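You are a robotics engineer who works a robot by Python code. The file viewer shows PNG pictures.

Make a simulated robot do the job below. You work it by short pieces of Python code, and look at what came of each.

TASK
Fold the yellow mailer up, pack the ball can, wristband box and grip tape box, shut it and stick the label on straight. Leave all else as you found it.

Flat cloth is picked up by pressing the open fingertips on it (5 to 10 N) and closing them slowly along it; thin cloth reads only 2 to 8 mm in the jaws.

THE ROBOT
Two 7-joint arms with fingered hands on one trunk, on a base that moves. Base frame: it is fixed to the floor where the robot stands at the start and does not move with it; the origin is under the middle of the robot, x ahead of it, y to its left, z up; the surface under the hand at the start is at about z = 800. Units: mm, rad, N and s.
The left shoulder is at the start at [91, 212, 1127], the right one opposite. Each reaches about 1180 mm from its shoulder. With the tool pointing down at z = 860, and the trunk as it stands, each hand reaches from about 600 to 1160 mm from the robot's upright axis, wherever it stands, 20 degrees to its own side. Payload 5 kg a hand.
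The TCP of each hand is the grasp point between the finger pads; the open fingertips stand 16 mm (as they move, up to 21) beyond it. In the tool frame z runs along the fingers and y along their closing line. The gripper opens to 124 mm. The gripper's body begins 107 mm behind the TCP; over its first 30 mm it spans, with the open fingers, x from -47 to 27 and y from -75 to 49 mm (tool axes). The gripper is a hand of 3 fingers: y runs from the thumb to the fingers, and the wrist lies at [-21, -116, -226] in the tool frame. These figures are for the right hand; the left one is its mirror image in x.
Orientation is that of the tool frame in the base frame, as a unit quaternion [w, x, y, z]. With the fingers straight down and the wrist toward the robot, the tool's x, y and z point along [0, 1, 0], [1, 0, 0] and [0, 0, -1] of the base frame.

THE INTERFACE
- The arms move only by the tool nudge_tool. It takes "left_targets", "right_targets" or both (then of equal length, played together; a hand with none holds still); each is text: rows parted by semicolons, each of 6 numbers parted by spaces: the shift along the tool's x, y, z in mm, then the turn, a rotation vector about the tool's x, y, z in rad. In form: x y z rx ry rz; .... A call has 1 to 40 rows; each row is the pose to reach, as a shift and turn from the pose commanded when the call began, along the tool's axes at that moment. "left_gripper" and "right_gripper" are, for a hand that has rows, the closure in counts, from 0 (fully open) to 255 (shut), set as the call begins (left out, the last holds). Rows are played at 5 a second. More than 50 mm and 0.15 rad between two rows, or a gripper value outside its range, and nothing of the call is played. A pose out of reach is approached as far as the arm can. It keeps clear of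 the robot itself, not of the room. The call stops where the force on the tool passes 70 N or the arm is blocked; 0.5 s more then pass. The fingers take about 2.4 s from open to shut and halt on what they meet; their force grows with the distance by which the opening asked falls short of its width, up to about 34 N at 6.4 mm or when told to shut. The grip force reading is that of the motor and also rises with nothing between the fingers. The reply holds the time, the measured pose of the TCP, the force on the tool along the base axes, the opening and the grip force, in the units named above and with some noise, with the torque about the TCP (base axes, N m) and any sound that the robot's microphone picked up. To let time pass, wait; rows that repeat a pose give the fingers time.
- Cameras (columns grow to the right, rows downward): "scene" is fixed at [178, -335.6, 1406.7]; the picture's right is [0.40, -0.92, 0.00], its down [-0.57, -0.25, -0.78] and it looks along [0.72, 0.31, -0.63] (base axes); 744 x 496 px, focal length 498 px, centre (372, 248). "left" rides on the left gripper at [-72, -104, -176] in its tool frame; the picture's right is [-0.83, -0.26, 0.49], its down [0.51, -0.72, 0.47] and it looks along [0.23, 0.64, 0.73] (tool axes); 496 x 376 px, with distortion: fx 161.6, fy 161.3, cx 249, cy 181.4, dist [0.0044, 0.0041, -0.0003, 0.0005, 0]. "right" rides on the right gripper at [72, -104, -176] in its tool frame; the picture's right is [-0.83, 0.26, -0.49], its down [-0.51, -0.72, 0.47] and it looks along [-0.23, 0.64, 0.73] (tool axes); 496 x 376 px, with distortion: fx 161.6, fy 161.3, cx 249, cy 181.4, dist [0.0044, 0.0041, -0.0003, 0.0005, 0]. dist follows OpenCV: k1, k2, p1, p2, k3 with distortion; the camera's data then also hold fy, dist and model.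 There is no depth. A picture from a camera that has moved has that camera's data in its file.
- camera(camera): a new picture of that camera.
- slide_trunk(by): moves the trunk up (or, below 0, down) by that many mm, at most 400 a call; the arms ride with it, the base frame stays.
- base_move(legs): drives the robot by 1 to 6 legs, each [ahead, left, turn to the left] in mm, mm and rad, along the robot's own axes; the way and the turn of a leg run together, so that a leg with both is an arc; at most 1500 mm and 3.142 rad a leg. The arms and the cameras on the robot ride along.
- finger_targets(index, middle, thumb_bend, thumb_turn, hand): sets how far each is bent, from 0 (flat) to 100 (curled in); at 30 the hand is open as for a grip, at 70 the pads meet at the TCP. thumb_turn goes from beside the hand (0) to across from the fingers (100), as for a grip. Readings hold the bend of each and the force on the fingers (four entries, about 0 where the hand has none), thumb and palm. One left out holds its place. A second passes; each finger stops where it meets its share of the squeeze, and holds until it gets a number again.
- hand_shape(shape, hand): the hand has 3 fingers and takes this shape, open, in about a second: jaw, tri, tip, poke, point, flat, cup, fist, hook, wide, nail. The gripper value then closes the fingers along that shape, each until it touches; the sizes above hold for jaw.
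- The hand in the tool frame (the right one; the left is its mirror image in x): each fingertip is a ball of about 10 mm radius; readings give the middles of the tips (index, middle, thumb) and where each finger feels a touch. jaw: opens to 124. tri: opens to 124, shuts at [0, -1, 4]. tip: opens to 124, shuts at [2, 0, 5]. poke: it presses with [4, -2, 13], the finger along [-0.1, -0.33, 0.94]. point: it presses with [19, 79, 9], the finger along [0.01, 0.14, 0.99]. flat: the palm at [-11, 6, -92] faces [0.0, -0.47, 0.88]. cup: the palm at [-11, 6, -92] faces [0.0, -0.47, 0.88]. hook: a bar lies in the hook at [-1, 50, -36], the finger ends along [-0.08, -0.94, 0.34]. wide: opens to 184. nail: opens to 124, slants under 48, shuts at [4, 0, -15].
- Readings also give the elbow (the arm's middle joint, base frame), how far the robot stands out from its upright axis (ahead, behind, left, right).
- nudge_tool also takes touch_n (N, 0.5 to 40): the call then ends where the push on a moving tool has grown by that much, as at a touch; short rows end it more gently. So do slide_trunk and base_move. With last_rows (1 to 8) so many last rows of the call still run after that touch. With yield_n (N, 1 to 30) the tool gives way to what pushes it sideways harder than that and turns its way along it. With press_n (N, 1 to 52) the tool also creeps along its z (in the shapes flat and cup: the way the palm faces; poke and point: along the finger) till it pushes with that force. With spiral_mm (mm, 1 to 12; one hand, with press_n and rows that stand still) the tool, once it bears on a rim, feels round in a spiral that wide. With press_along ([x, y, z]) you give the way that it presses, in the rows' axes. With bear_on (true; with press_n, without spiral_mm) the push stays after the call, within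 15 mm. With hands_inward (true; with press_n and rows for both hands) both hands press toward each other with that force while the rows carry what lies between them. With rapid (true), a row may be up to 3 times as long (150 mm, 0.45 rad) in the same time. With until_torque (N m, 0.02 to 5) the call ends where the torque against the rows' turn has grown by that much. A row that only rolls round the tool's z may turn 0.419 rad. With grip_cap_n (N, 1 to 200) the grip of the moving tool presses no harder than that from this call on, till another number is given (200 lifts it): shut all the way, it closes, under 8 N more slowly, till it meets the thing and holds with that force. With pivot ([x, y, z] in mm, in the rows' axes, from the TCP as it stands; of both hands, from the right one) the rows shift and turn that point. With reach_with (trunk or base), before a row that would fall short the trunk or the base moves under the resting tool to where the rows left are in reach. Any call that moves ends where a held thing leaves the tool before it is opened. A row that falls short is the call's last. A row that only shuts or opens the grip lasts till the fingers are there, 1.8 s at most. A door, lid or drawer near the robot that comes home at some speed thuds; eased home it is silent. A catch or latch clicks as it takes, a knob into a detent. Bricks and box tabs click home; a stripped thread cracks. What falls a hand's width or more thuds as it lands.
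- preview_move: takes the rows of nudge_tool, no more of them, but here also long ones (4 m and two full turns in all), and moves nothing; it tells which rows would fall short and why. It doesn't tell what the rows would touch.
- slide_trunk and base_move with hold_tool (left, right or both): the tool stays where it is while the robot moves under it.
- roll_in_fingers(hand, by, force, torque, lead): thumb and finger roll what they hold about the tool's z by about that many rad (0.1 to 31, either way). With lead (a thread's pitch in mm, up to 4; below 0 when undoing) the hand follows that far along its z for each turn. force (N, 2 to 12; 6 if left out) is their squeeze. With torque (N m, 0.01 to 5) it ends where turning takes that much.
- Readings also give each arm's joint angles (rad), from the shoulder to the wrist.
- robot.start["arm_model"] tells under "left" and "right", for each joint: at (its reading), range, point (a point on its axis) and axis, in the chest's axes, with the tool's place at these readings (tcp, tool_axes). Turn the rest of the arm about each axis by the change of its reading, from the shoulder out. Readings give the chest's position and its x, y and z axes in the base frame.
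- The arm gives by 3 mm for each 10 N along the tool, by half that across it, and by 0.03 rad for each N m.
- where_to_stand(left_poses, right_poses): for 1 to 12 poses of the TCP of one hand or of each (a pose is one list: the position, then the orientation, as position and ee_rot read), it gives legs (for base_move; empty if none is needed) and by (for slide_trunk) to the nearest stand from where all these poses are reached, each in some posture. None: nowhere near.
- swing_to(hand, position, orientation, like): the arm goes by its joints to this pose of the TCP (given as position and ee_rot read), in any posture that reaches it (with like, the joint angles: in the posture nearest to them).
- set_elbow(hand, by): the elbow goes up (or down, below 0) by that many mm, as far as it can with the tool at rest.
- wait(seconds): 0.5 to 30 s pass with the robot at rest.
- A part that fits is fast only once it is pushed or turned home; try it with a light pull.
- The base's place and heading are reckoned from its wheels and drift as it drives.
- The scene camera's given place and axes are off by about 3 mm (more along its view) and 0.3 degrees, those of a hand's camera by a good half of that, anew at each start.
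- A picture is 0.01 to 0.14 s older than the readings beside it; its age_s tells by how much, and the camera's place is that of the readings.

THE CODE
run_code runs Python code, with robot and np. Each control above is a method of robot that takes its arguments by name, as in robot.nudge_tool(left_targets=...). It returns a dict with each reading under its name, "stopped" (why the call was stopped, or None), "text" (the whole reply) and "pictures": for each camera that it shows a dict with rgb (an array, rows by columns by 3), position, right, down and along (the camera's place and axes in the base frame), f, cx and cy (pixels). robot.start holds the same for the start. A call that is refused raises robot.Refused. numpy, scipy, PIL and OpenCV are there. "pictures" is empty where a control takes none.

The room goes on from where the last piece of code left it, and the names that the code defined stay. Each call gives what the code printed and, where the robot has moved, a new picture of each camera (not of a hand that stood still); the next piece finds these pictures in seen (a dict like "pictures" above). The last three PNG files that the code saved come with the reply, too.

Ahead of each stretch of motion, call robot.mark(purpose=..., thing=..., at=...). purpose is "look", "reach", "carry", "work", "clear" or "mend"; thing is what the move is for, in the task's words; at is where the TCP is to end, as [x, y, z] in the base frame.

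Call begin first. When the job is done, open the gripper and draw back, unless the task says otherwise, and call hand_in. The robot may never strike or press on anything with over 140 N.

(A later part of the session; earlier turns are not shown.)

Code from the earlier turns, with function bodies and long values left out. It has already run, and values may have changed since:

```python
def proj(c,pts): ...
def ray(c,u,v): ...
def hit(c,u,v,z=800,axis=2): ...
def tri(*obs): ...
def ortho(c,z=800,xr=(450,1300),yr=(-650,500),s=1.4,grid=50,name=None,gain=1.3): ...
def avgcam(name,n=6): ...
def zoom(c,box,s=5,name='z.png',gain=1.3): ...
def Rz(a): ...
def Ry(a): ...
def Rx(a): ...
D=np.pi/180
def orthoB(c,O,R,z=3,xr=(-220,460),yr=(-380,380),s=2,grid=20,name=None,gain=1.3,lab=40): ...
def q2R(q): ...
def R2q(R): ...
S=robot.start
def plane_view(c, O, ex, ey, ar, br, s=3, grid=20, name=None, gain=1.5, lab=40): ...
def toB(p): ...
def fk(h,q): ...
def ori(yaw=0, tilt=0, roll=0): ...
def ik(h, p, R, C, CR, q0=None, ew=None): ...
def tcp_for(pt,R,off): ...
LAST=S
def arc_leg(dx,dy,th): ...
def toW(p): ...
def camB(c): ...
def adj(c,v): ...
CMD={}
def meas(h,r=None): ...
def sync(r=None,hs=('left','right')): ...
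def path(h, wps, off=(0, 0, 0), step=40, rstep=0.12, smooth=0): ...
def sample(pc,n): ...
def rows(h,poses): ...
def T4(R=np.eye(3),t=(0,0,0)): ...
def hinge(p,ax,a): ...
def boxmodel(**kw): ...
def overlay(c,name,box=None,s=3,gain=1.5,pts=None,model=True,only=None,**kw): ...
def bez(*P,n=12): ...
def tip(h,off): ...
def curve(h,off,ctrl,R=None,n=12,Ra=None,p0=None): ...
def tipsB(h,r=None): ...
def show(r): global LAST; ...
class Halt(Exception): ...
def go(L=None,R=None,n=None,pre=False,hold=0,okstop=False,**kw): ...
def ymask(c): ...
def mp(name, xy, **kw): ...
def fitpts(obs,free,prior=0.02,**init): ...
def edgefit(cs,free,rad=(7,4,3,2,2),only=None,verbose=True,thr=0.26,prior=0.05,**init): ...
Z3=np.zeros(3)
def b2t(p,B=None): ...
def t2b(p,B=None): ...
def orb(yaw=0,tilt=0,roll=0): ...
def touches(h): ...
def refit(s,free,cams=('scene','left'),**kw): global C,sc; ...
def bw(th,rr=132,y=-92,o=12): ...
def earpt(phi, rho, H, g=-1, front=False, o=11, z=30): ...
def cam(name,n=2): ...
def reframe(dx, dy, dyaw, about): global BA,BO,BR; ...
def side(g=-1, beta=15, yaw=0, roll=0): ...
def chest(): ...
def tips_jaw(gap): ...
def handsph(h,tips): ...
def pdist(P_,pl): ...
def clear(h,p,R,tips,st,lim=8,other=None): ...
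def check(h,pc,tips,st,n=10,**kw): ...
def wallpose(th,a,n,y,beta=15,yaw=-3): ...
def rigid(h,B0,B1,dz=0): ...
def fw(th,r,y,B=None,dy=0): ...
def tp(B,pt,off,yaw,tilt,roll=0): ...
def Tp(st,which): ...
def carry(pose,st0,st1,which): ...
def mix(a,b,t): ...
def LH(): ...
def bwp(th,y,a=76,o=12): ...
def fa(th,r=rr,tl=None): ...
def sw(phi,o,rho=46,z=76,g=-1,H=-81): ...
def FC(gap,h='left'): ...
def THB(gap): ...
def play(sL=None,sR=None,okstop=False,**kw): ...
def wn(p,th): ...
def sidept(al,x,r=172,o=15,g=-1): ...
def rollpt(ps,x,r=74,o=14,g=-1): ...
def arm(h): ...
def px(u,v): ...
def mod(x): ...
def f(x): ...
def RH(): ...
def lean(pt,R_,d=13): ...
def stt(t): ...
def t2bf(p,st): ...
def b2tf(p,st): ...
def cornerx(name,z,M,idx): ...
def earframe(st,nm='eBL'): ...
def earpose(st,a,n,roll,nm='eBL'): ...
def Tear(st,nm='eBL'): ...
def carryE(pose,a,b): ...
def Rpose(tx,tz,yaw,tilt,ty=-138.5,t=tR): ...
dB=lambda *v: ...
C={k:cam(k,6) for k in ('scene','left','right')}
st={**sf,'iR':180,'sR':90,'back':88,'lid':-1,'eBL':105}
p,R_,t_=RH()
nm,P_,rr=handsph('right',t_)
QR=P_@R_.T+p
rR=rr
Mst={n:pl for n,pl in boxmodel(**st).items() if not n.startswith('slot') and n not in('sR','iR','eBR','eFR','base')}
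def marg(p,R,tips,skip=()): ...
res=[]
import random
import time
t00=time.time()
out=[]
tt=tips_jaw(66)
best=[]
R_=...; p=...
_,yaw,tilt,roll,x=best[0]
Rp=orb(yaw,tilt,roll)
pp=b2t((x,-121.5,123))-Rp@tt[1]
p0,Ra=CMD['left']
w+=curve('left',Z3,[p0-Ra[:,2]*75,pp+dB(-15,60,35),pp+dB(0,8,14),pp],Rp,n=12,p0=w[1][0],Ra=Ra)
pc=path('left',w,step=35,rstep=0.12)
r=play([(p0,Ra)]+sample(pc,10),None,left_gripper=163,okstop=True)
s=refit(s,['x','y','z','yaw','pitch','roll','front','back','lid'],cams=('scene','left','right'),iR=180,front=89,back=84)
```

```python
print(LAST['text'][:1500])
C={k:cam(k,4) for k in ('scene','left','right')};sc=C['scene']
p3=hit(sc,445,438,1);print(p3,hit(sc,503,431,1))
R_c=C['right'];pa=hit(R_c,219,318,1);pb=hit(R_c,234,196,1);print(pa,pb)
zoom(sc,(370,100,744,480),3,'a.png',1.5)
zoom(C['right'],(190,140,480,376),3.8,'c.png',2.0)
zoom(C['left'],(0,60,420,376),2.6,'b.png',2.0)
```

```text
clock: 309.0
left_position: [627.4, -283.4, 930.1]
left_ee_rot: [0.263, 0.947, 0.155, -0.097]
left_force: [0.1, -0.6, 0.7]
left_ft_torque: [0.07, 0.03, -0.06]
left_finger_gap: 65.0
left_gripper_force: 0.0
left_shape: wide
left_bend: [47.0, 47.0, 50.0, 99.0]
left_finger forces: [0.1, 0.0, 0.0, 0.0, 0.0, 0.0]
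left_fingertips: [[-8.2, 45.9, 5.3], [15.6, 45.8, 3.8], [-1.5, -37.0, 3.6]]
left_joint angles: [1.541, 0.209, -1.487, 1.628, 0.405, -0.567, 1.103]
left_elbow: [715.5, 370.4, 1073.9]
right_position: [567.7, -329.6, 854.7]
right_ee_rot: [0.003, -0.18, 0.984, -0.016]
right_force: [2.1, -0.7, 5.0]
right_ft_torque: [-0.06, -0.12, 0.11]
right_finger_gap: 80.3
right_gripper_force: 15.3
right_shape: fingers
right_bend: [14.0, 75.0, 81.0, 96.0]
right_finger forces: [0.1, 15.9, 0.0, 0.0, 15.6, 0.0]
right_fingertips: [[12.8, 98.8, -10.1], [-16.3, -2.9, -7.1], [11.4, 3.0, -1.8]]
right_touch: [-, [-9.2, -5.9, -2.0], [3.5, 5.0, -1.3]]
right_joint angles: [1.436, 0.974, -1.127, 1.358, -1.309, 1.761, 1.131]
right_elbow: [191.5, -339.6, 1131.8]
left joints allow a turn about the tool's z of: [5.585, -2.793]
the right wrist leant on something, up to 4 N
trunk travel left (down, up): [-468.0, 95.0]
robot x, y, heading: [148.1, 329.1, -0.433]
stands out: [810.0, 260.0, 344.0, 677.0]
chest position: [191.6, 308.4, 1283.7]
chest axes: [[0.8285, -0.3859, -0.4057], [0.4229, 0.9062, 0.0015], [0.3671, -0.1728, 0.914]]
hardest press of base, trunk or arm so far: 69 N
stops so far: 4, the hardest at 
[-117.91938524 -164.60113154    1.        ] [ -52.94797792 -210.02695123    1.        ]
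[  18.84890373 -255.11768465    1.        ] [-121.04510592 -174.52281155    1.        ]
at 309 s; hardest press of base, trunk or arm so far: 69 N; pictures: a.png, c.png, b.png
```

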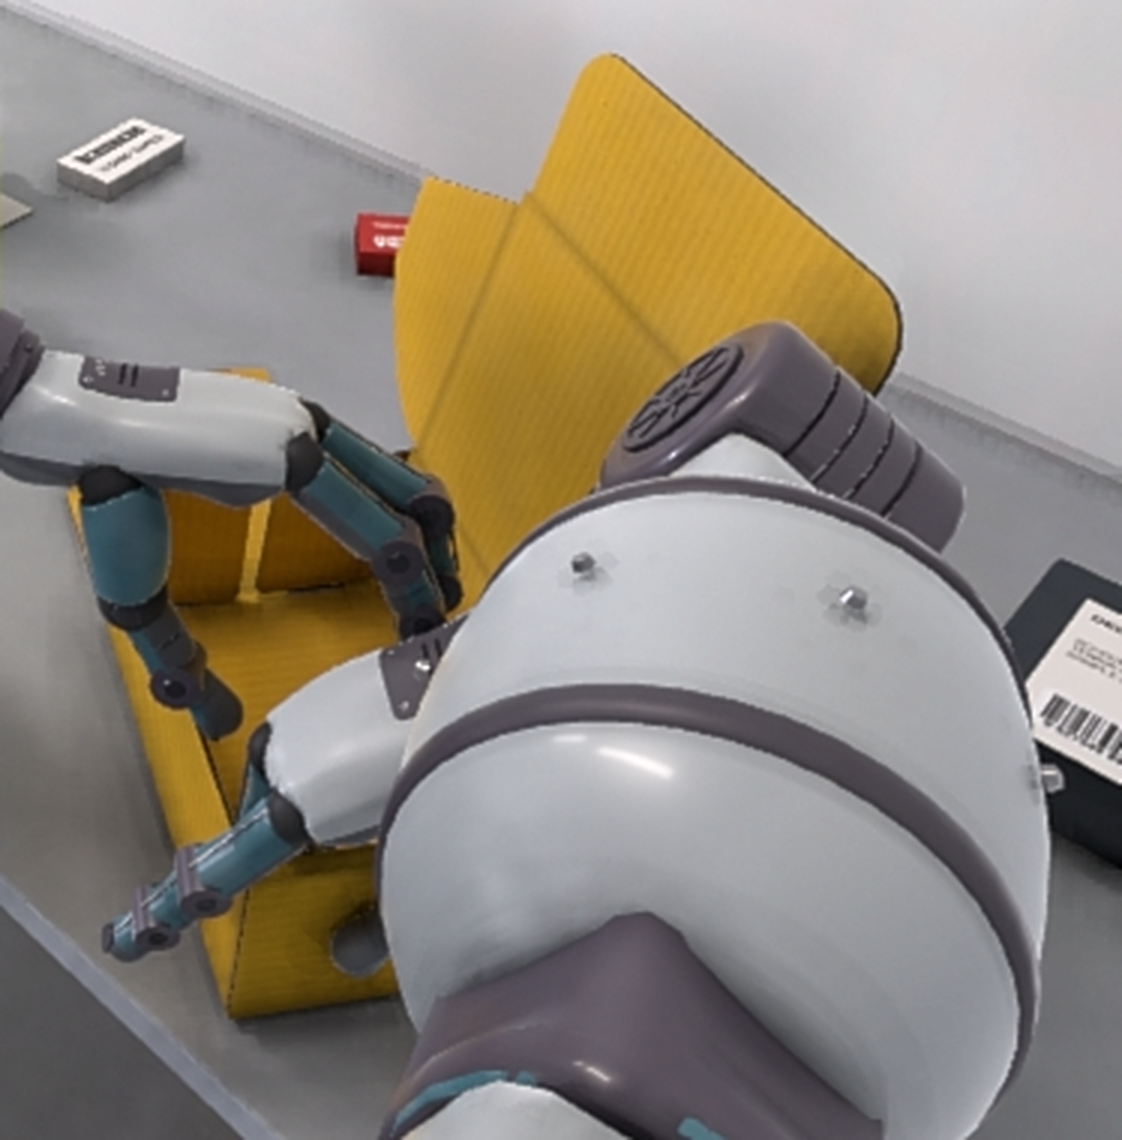

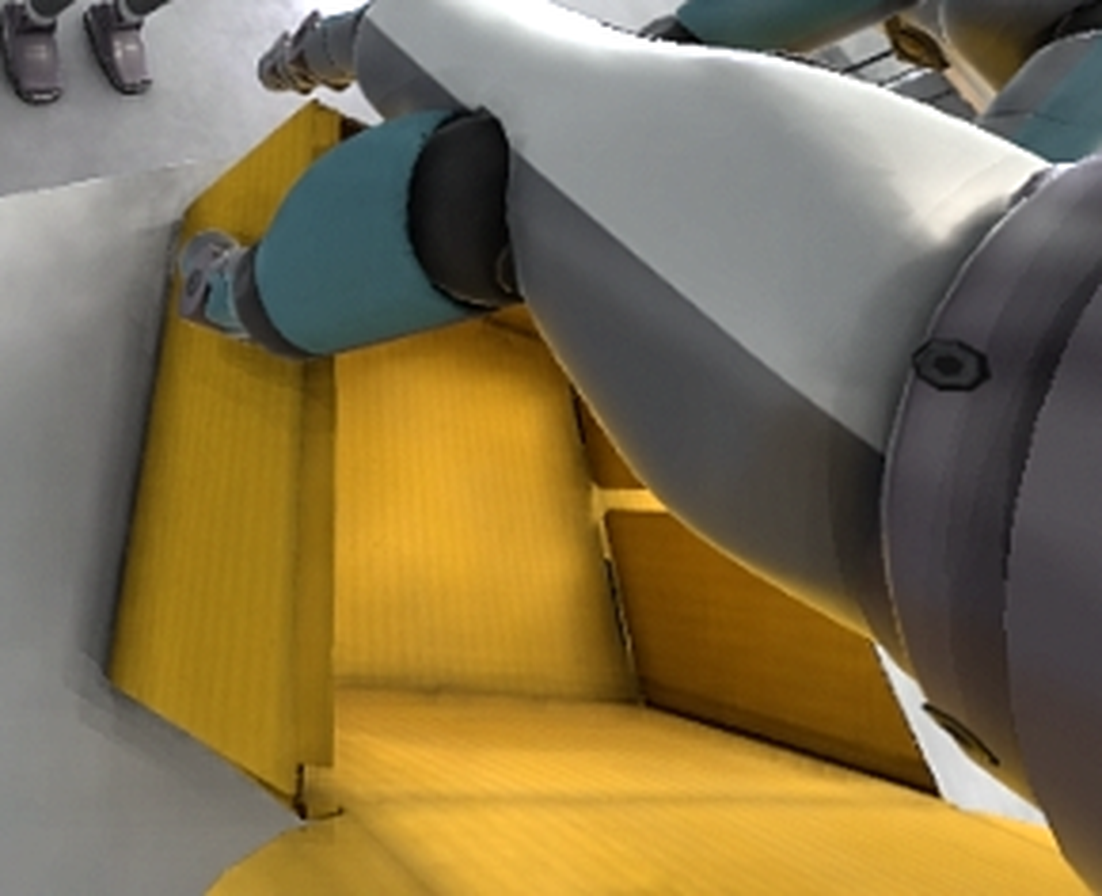

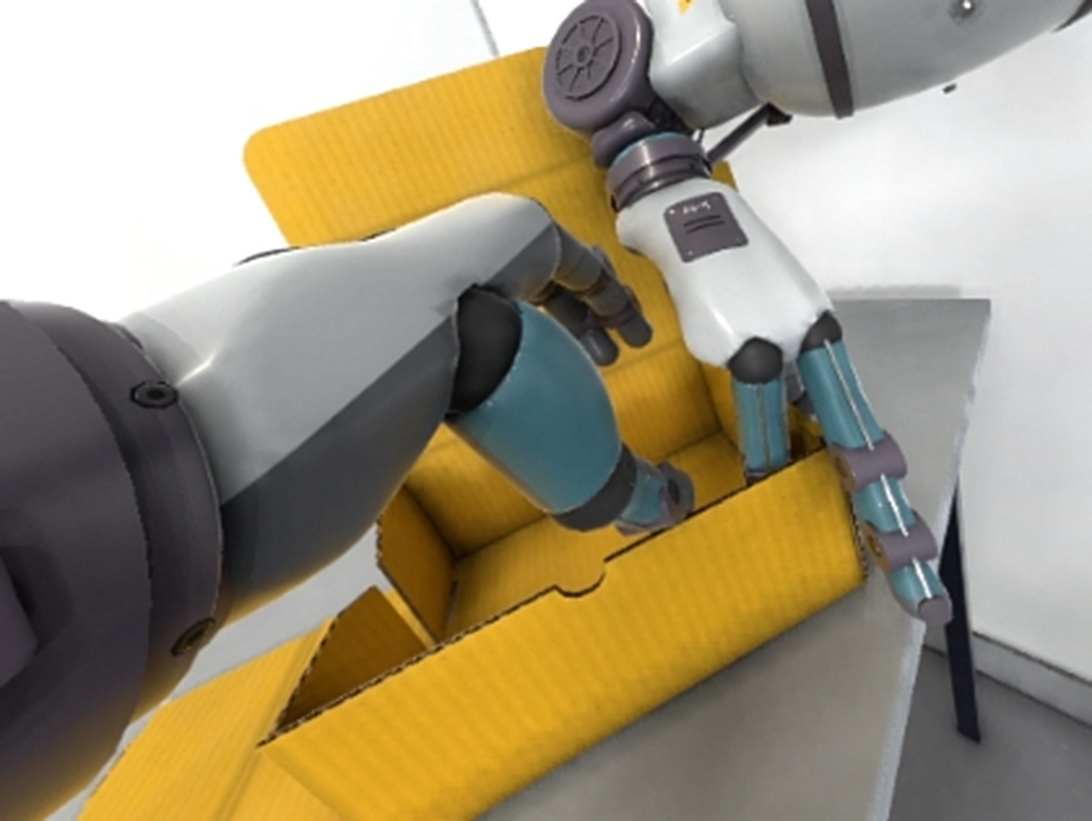

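```python
s=edgefit([C[k] for k in C],['x','y','z','yaw','pitch','roll','front','back','lid','eBL','eFL'],rad=(12,9,6,4,3,2,2),prior=0.05,**{**s,'x':18,'y':-101,'yaw':-31,'z':0,'pitch':0,'roll':0,'front':87,'back':85,'lid':0,'eBL':98,'eFL':93,'iR':180,'sR':90})
print([t2bf(t,s).round(1) for t in tipsB('left')],[t2bf(t,s).round(1) for t in tipsB('right')])
overlay(sc,'a.png',(300,100,744,480),2.5,**s)
overlay(C['right'],'c.png',(190,140,480,376),3.6,gain=2,**s)
overlay(C['left'],'b.png',(0,60,420,376),2.6,gain=2,**s)
```

```text
{'x': 19.7, 'y': -104.0, 'z': -2.1, 'yaw': -32.4, 'pitch': -1.7, 'roll': -0.3, 'front': 87.3, 'back': 86.0, 'lid': -8.4, 'eBL': 94.9, 'eFL': 103.6} n [108, 116, 81] med 0.53
[array([  6.9, -73.3, 150.9]), array([ 13.6, -51. , 145.7]), array([-64.7, -52.8, 113.9])] [array([-128.9, -121.6,   66.9]), array([ -23.3, -115.9,   64.1]), array([ -35.2, -141.6,   58.8])]
at 309 s; hardest press of base, trunk or arm so far: 69 N; pictures: a.png, c.png, b.png
```

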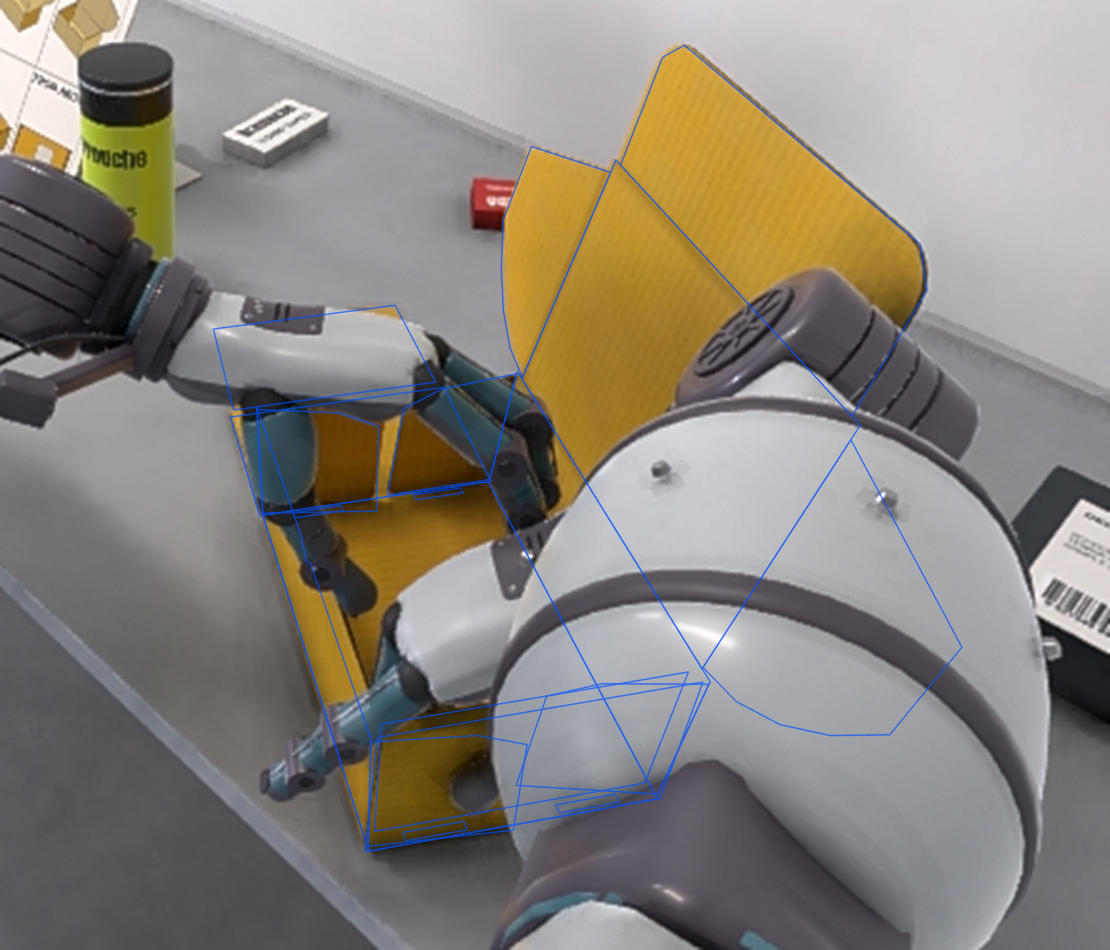

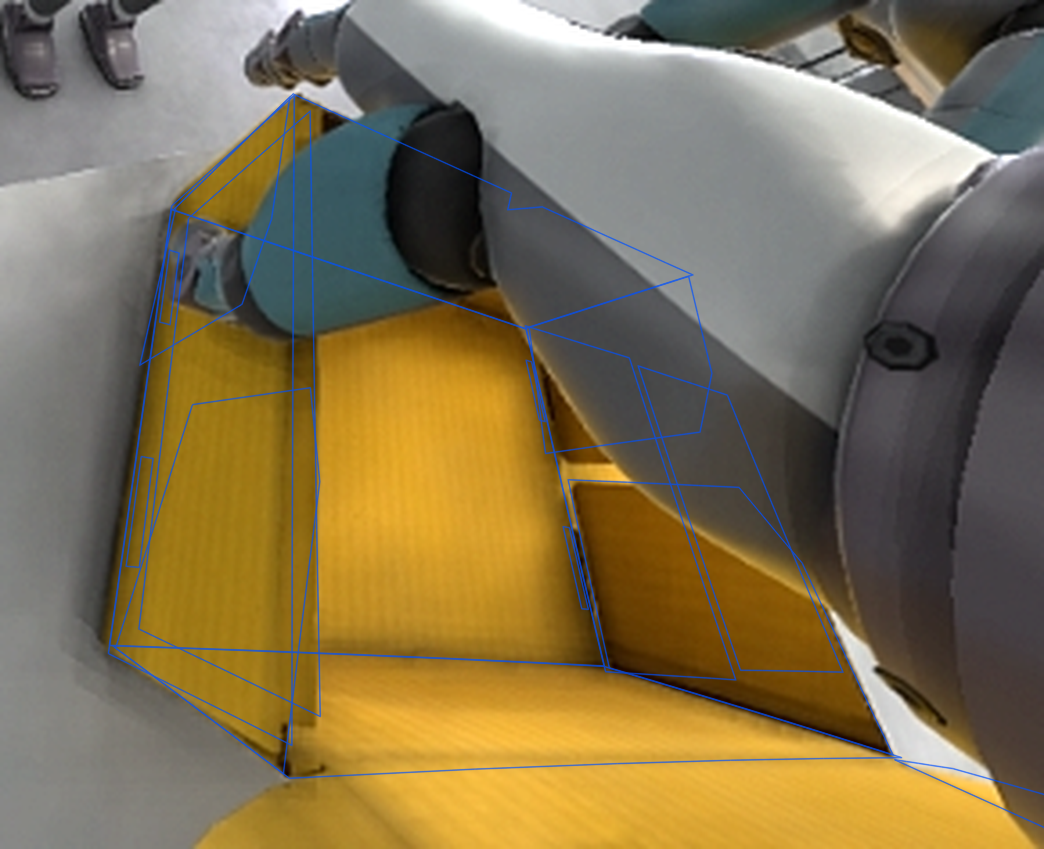

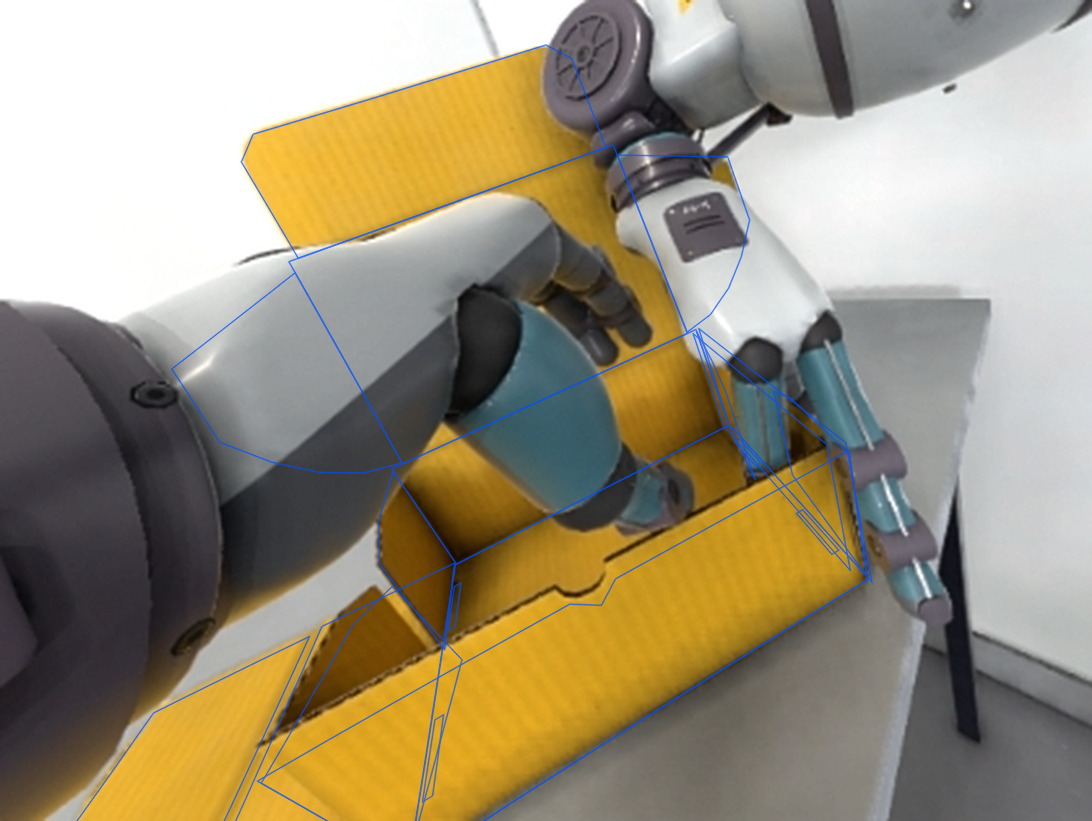

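```python
print(LAST['text'][-200:])
sync()
BX=dict(x=s['x']-1,y=s['y'],yaw=s['yaw'])
p,R_=CMD['right']
robot.mark(purpose='work',thing='right inner wall of the mailer',at=toW(p+[0,0,-14]).tolist())
r=go(R=path('right',[(p+[0,0,-16],R_)],step=2.5),touch_n=22)
print(r['right_fingertips'],[k for k in r if 'sound' in k or 'heard' in k])
C={k:cam(k,3) for k in ('scene','left','right')};sc=C['scene']
zoom(C['right'],(190,140,480,376),3.8,'c.png',2.0)
```

```text
N
stops so far: 4, the hardest at 80 N
stopped in row 11 (left hand): the force on the tool passed its limit at 80 N (the readings are from after the stop); the commanded pose is now the measured one
t=311.3 stop=None
 left: B[ -44.1 -127.8  135.5] F[ 1.6 -1.2  2.9] gap 72.7 g 0.0 elb[-234.  509.  262.] ff[0.1, 0.1, 0.1, 0.1, 3.5, 0.1] tips[[-20, -163, 156], [-2, -147, 151], [-74, -102, 110]]
 right: B[ -75.8 -194.1   47.2] F[ 0.9  0.1 17.1] gap 76.8 g 18.3 elb[-411. -357.  331.] ff[0.1, 18.2, 0.0, 0.0, 17.6, 0.0] tips[[-155, -133, 53], [-63, -185, 54], [-89, -197, 50]]
   left_touch [None, None, [-2.1, -55.6, 11.5]]
   right_touch [None, [-9.1, -6.4, -3.3], [3.3, 8.3, -3.0]]
  off by right [1.1 3.5 8.5]
[[12.8, 98.8, -10.1], [-15.4, -3.0, -7.1], [10.8, 7.2, -3.2]] []
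at 311 s; hardest press of base, trunk or arm so far: 69 N; pictures: scene, right, c.png
```

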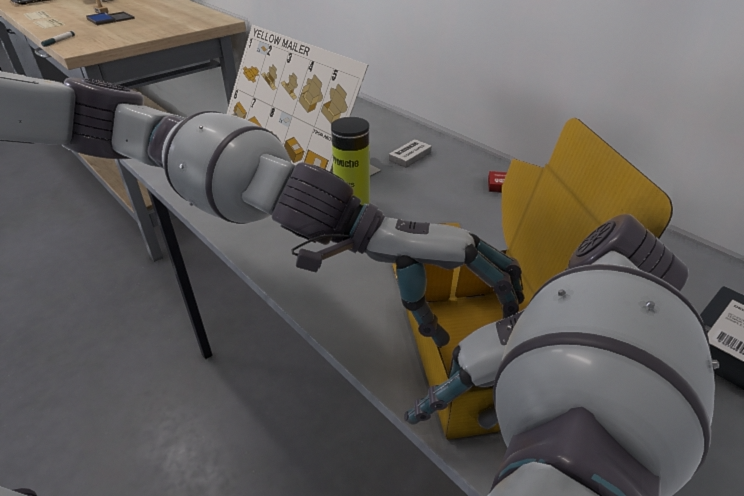

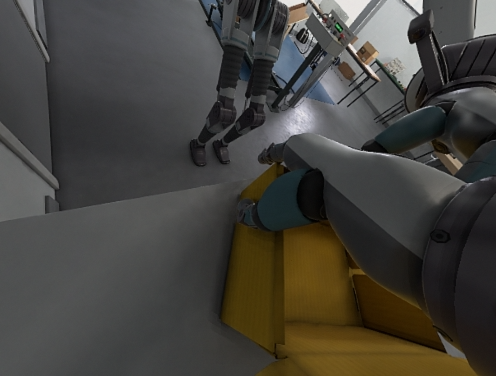

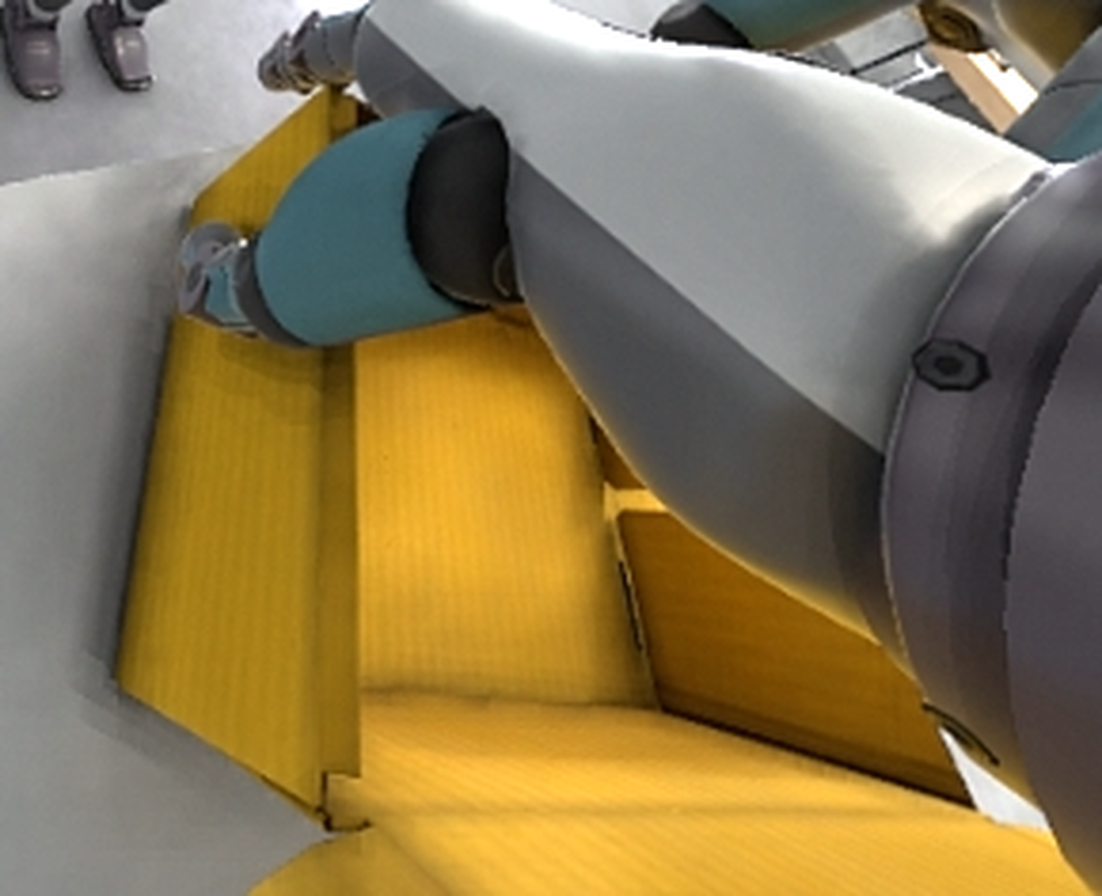

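```python
print(S if not isinstance(S,dict) else list(S.keys()))
print(LAST['text'][-500:])
s=refit(s,['x','y','z','yaw','pitch','roll','front','back','lid'],cams=('scene','left','right'),front=90)
print([t2bf(t,s).round(1) for t in tipsB('left')],[t2bf(t,s).round(1) for t in touches('left') if t],[t2bf(t,s).round(1) for t in tipsB('right')])
overlay(C['left'],'b.png',(0,60,420,376),2.6,gain=2,**s)
```

```text
['stopped', 'text', 'clock', 'left_position', 'left_ee_rot', 'left_force', 'left_ft_torque', 'left_finger_gap', 'left_gripper_force', 'left_shape', 'left_bend', 'left_finger forces', 'left_fingertips', 'left_joint angles', 'left_elbow', 'right_position', 'right_ee_rot', 'right_force', 'right_ft_torque', 'right_finger_gap', 'right_gripper_force', 'right_shape', 'right_bend', 'right_finger forces', 'right_fingertips', 'right_joint angles', 'right_elbow', 'trunk travel left (down, up)', 'robot x, y, heading', 'stands out', 'chest position', 'chest axes', 'pictures', 'arm_model']
426, 0.965, -1.131, 1.346, -1.325, 1.749, 1.108]
right_elbow: [197.5, -339.7, 1131.4]
right joints allow a turn about the tool's z of: [1.745, -0.698]
trunk travel left (down, up): [-468.0, 95.0]
robot x, y, heading: [148.0, 329.6, -0.433]
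stands out: [808.0, 260.0, 349.0, 672.0]
chest position: [189.2, 314.0, 1285.7]
chest axes: [[0.8298, -0.3868, -0.4022], [0.4222, 0.9065, -0.0008], [0.3649, -0.1691, 0.9156]]
hardest press of base, trunk or arm so far: 69 N
stops so far: 4, the hardest at 80 N
{'x': 19.6, 'y': -103.9, 'z': -2.9, 'yaw': -32.7, 'pitch': -2.1, 'roll': -0.4, 'front': 87.4, 'back': 84.8, 'lid': -8.0} n [108, 124, 69] med 0.48
[array([  4. , -72. , 158.4]), array([ 10.5, -49.6, 153.3]), array([-75.6, -49.9, 114.9])] [array([-80.6, -53.8, 104.5])] [array([-129.1, -119.7,   60. ]), array([ -23.7, -113.4,   57.5]), array([ -39.1, -136.9,   53.5])]
at 311 s; hardest press of base, trunk or arm so far: 69 N; pictures: b.png
```

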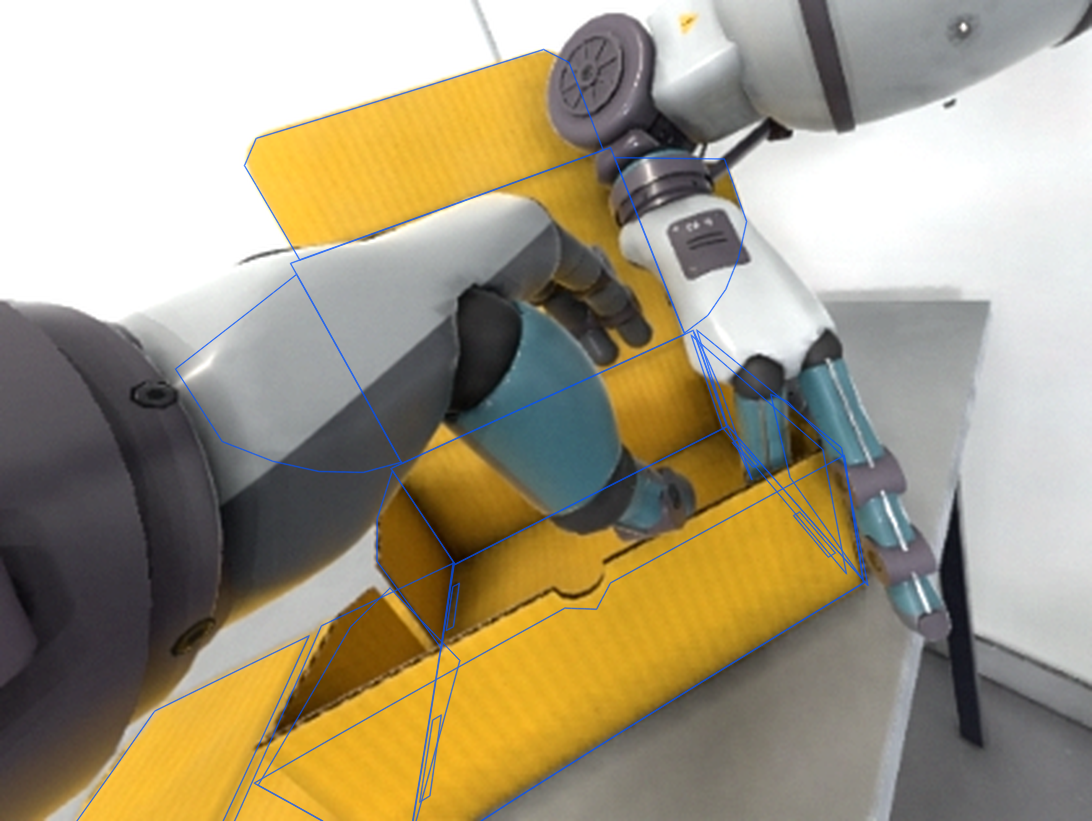

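```python
p,R_=CMD['right']
r=go(R=path('right',[(p+[0,0,-20],R_)],step=2.5),touch_n=28)
print(r['right_fingertips'],r['text'][-160:])
C={k:cam(k,3) for k in ('scene','left','right')};sc=C['scene']
zoom(C['right'],(190,140,480,376),3.8,'c.png',2.0)
zoom(C['left'],(230,100,400,320),4.5,'b.png',2.0)
```

```text
t=313.4 stop=None
 left: B[ -42.9 -127.8  136.2] F[ 2.7 -1.7  2.2] gap 72.6 g 0.1 elb[-234.  509.  262.] ff[0.1, 0.1, 0.0, 0.0, 3.6, 0.0] tips[[-19, -163, 157], [-1, -147, 152], [-72, -102, 110]]
 right: B[ -77.4 -191.6   36.8] F[-2.6  3.1 36.6] gap 79.8 g 39.8 elb[-414. -353.  326.] ff[24.5, 32.8, 0.0, 0.1, 22.3, 0.1] tips[[-159, -129, 46], [-64, -184, 45], [-90, -195, 40]]
   left_touch [None, None, [-5.1, -53.9, 14.3]]
   right_touch [[11.3, 48.9, -65.3], [-9.0, -9.3, -2.8], [4.6, 7.5, -3.4]]
  off by right [-0.5  6.1 18.1]
[[12.4, 101.3, -12.7], [-15.1, -5.0, -8.1], [11.2, 6.4, -3.3]] , -0.3874, -0.4007], [0.4221, 0.9065, -0.0017], [0.3639, -0.1677, 0.9162]]
hardest press of base, trunk or arm so far: 69 N
stops so far: 4, the hardest at 80 N
at 313 s; hardest press of base, trunk or arm so far: 69 N; pictures: scene, right, c.png, b.png
```

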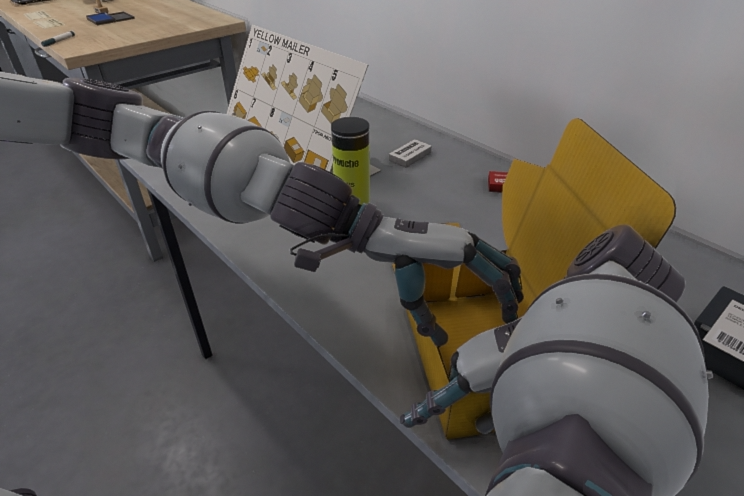

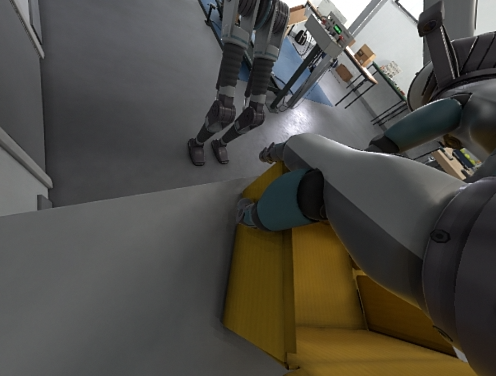

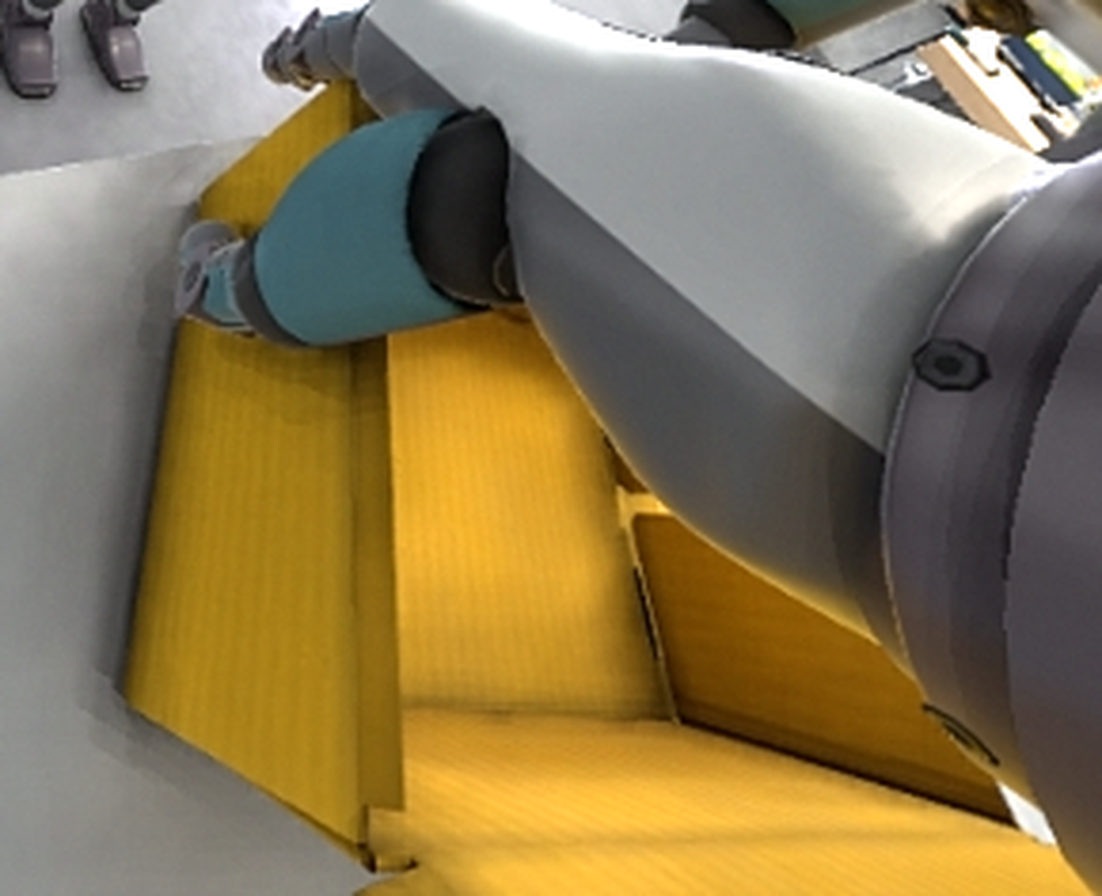

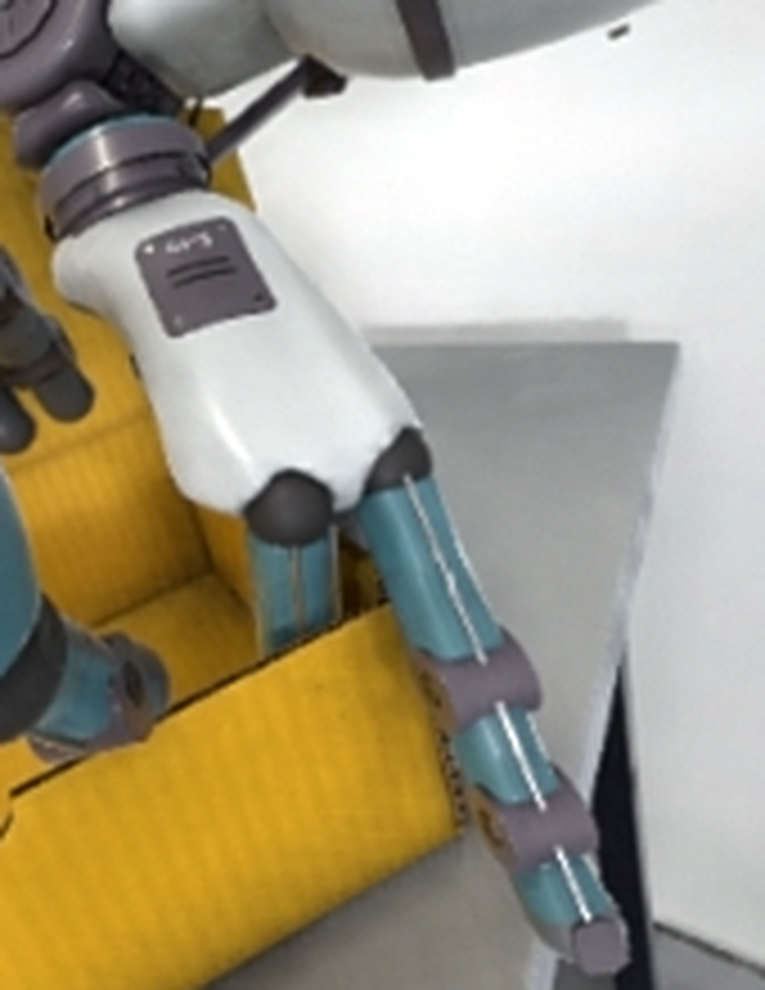

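```python
SND=[]
def _wrap(name):
    f0=getattr(robot,name)
    if getattr(f0,'_w',False): return
    def g(*a,**k):
        r=f0(*a,**k)
        try:
            for ln in r['text'].split('\n'):
                if any(w in ln.lower() for w in ('sound','heard','click','thud','crack','microphone','snap')): SND.append((name,ln));print('  SOUND',name,ln)
        except Exception: pass
        return r
    g._w=True
    try: setattr(robot,name,g)
    except Exception as e: print('cannot wrap',name,e)
for nme in ('camera','preview_move','nudge_tool','finger_targets','hand_shape','wait','base_move','slide_trunk','swing_to','set_elbow'): _wrap(nme)
c=cam('right',8)
print(t2b(c['position']))
zoom(c,(270,335,310,376),24,'c.png',2.2)
for p1 in (55,70,90):
    h1=np.array([79,-128.5,102.5]);d=np.array([0,np.sin(p1*D),np.cos(p1*D)]);n=np.array([0,-np.cos(p1*D),np.sin(p1*D)])
    a,b=proj(c,b2tf(h1+1.5*n,s)),proj(c,b2tf(h1+7*d+1.5*n,s));print(p1,((a-[270,335])*24).round(),((b-a)*24).round())
```

```text
[  47.22133965 -220.75532405  213.8       ]
55 [375. 345.] [282.  42.]
70 [391. 346.] [261.  22.]
90 [408. 347.] [206.  -6.]
at 313 s; hardest press of base, trunk or arm so far: 69 N; pictures: c.png
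```

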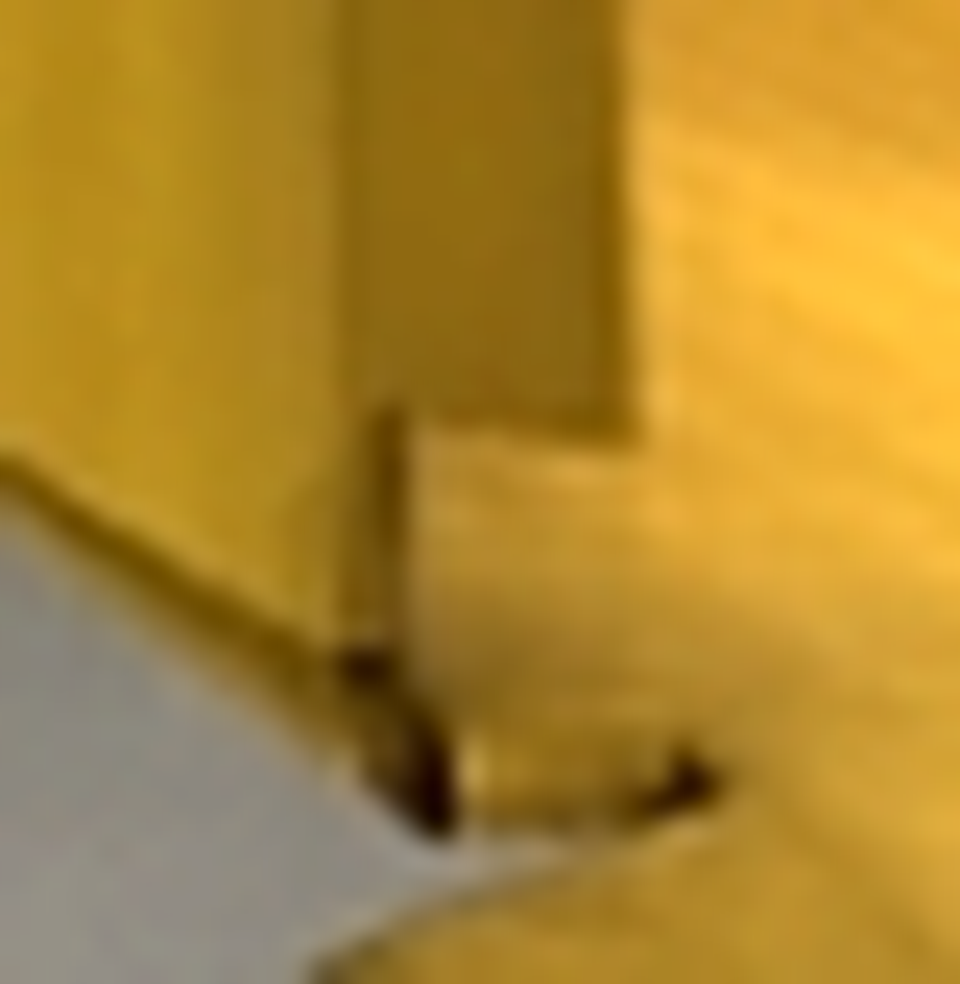

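```python
robot.mark(purpose='mend',thing='yellow mailer',at=toW(meas('right')[0]+[0,0,9]).tolist())
pm,Rm=meas('right');pc_,Rc_=CMD['right']
pL,RL=CMD['left']
r=play([(pL+np.array([-3,8,22])*t,RL) for t in (0.35,0.7,1,1)],[(pc_+np.array([0,0,(pm[2]+9-pc_[2])])*t,Rc_) for t in (0.35,0.7,1,1)],okstop=True)
print(r['right_fingertips'])
```

```text
t=314.7 stop=None
 left: B[ -45.8 -119.8  157.3] F[-0.3 -0.5 -0.1] gap 73.6 g 0.1 elb[-232.  516.  279.] ff[0.0, 0.1, 0.1, 0.1, 0.1, 0.0] tips[[-22, -155, 178], [-4, -139, 173], [-75, -94, 131]]
 right: B[ -77.3 -195.6   46.9] F[0.3 0.3 0.7] gap 78.9 g 24.7 elb[-413. -357.  336.] ff[10.3, 23.6, 0.0, 0.0, 15.3, 0.1] tips[[-158, -134, 54], [-64, -188, 54], [-90, -199, 50]]
   right_touch [[11.1, 49.3, -64.0], [-9.6, -6.8, -3.9], [3.8, 7.8, -3.5]]
  off by left [-1.6  3.4  5.2]
[[13.2, 99.7, -10.5], [-14.7, -4.0, -6.6], [11.2, 6.4, -3.3]]
at 315 s; hardest press of base, trunk or arm so far: 69 N; pictures: scene, right, left
```

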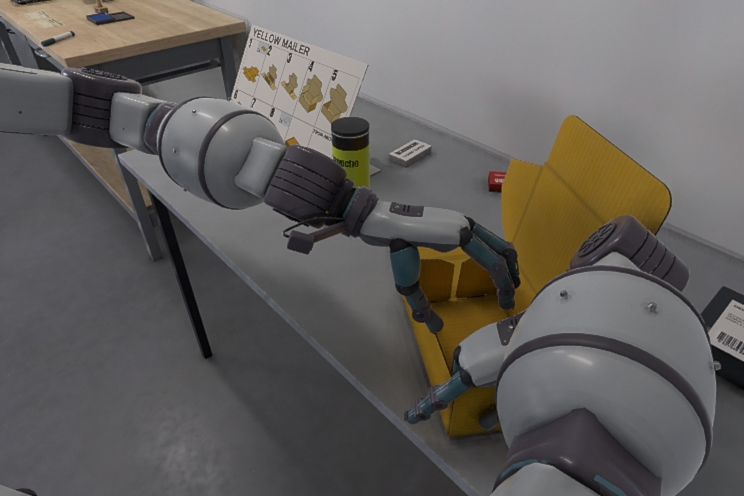

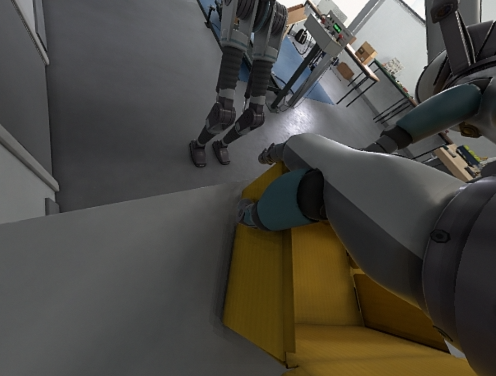

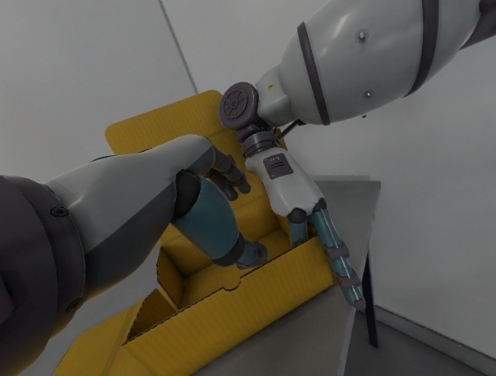

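```python
r=robot.finger_targets(index=3,middle=71,thumb_bend=70,hand='right');show(r)
print(r['right_fingertips'],r['right_bend'])
C={k:cam(k,2) for k in ('scene','left','right')};sc=C['scene']
```

```text
t=315.8 stop=None
 left: B[ -44.8 -118.4  156.2] F[ 0.9 -0.7 -0.1] gap 73.6 g 0.0 elb[-232.  515.  277.] ff[0.0, 0.0, 0.1, 0.0, 0.0, 0.0] tips[[-21, -153, 177], [-3, -138, 172], [-74, -92, 130]]
 right: B[ -77.5 -196.2   46.4] F[ 0.4  0.2 -0.4] gap 135.8 g 1.2 elb[-413. -357.  336.] ff[0.1, 1.5, 0.0, 0.0, 1.6, 0.0] tips[[-170, -126, 67], [-74, -178, 39], [-56, -222, 41]]
   left_mean force [0.08, 0.13, 0.06]
   right_mean force [0.22, -0.29, -0.07]
   right_touch [None, [-8.1, 8.1, 7.9], [-7.5, -35.7, -18.5]]
[[15.3, 114.1, -24.6], [-15.7, 10.4, 6.9], [3.4, -33.2, 6.8]] [3.0, 68.0, 37.0, 98.0]
at 316 s; hardest press of base, trunk or arm so far: 69 N; pictures: scene, right
```

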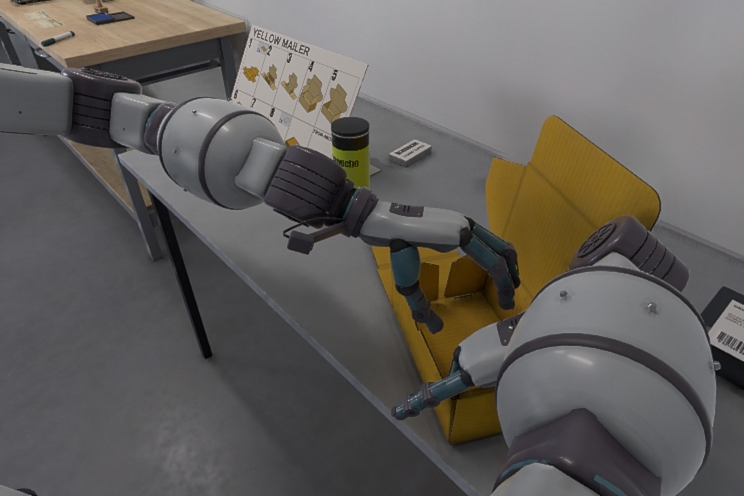

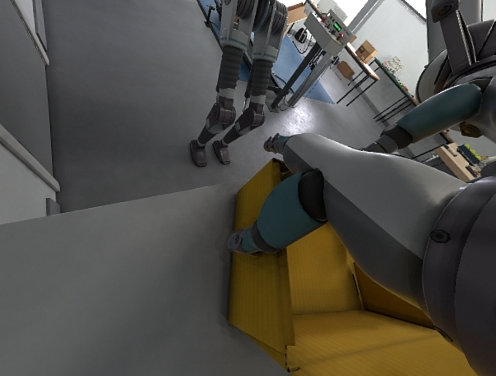

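```python
C={k:cam(k,3) for k in ('scene','left','right')};sc=C['scene']
s=edgefit([C[k] for k in C],['x','y','z','yaw','pitch','roll','front','back','lid'],rad=(12,9,6,4,3,2,2),prior=0.05,**{**s,'x':8,'y':-100,'yaw':-25,'z':0,'pitch':0,'roll':0,'front':88,'back':85,'lid':-4,'iR':172})
print([t2bf(t,s).round(1) for t in tipsB('left')],[t2bf(t,s).round(1) for t in tipsB('right')],[t2bf(t,s).round(1) for t in touches('right') if t])
overlay(sc,'a.png',(300,100,744,480),2.5,**s)
overlay(C['right'],'c.png',(190,140,480,376),3.6,gain=2,**s)
overlay(C['left'],'b.png',(60,80,420,376),3,gain=2,**s)
```

```text
{'x': 8.2, 'y': -100.4, 'z': 1.1, 'yaw': -27.4, 'pitch': 0.3, 'roll': 0.3, 'front': 86.5, 'back': 85.3, 'lid': -4.2} n [105, 97, 69] med 0.39
[array([ -2.5, -59.4, 175.9]), array([  6.3, -37.9, 170.8]), array([-77.7, -30.1, 129.1])] [array([-146.5, -104.1,   65.4]), array([ -37.1, -106.3,   38.3]), array([  -1.3, -137.6,   40.5])] [array([ -36.9, -114.1,   37.3]), array([   3.9, -127.7,   65.6])]
at 316 s; hardest press of base, trunk or arm so far: 69 N; pictures: a.png, c.png, b.png
```

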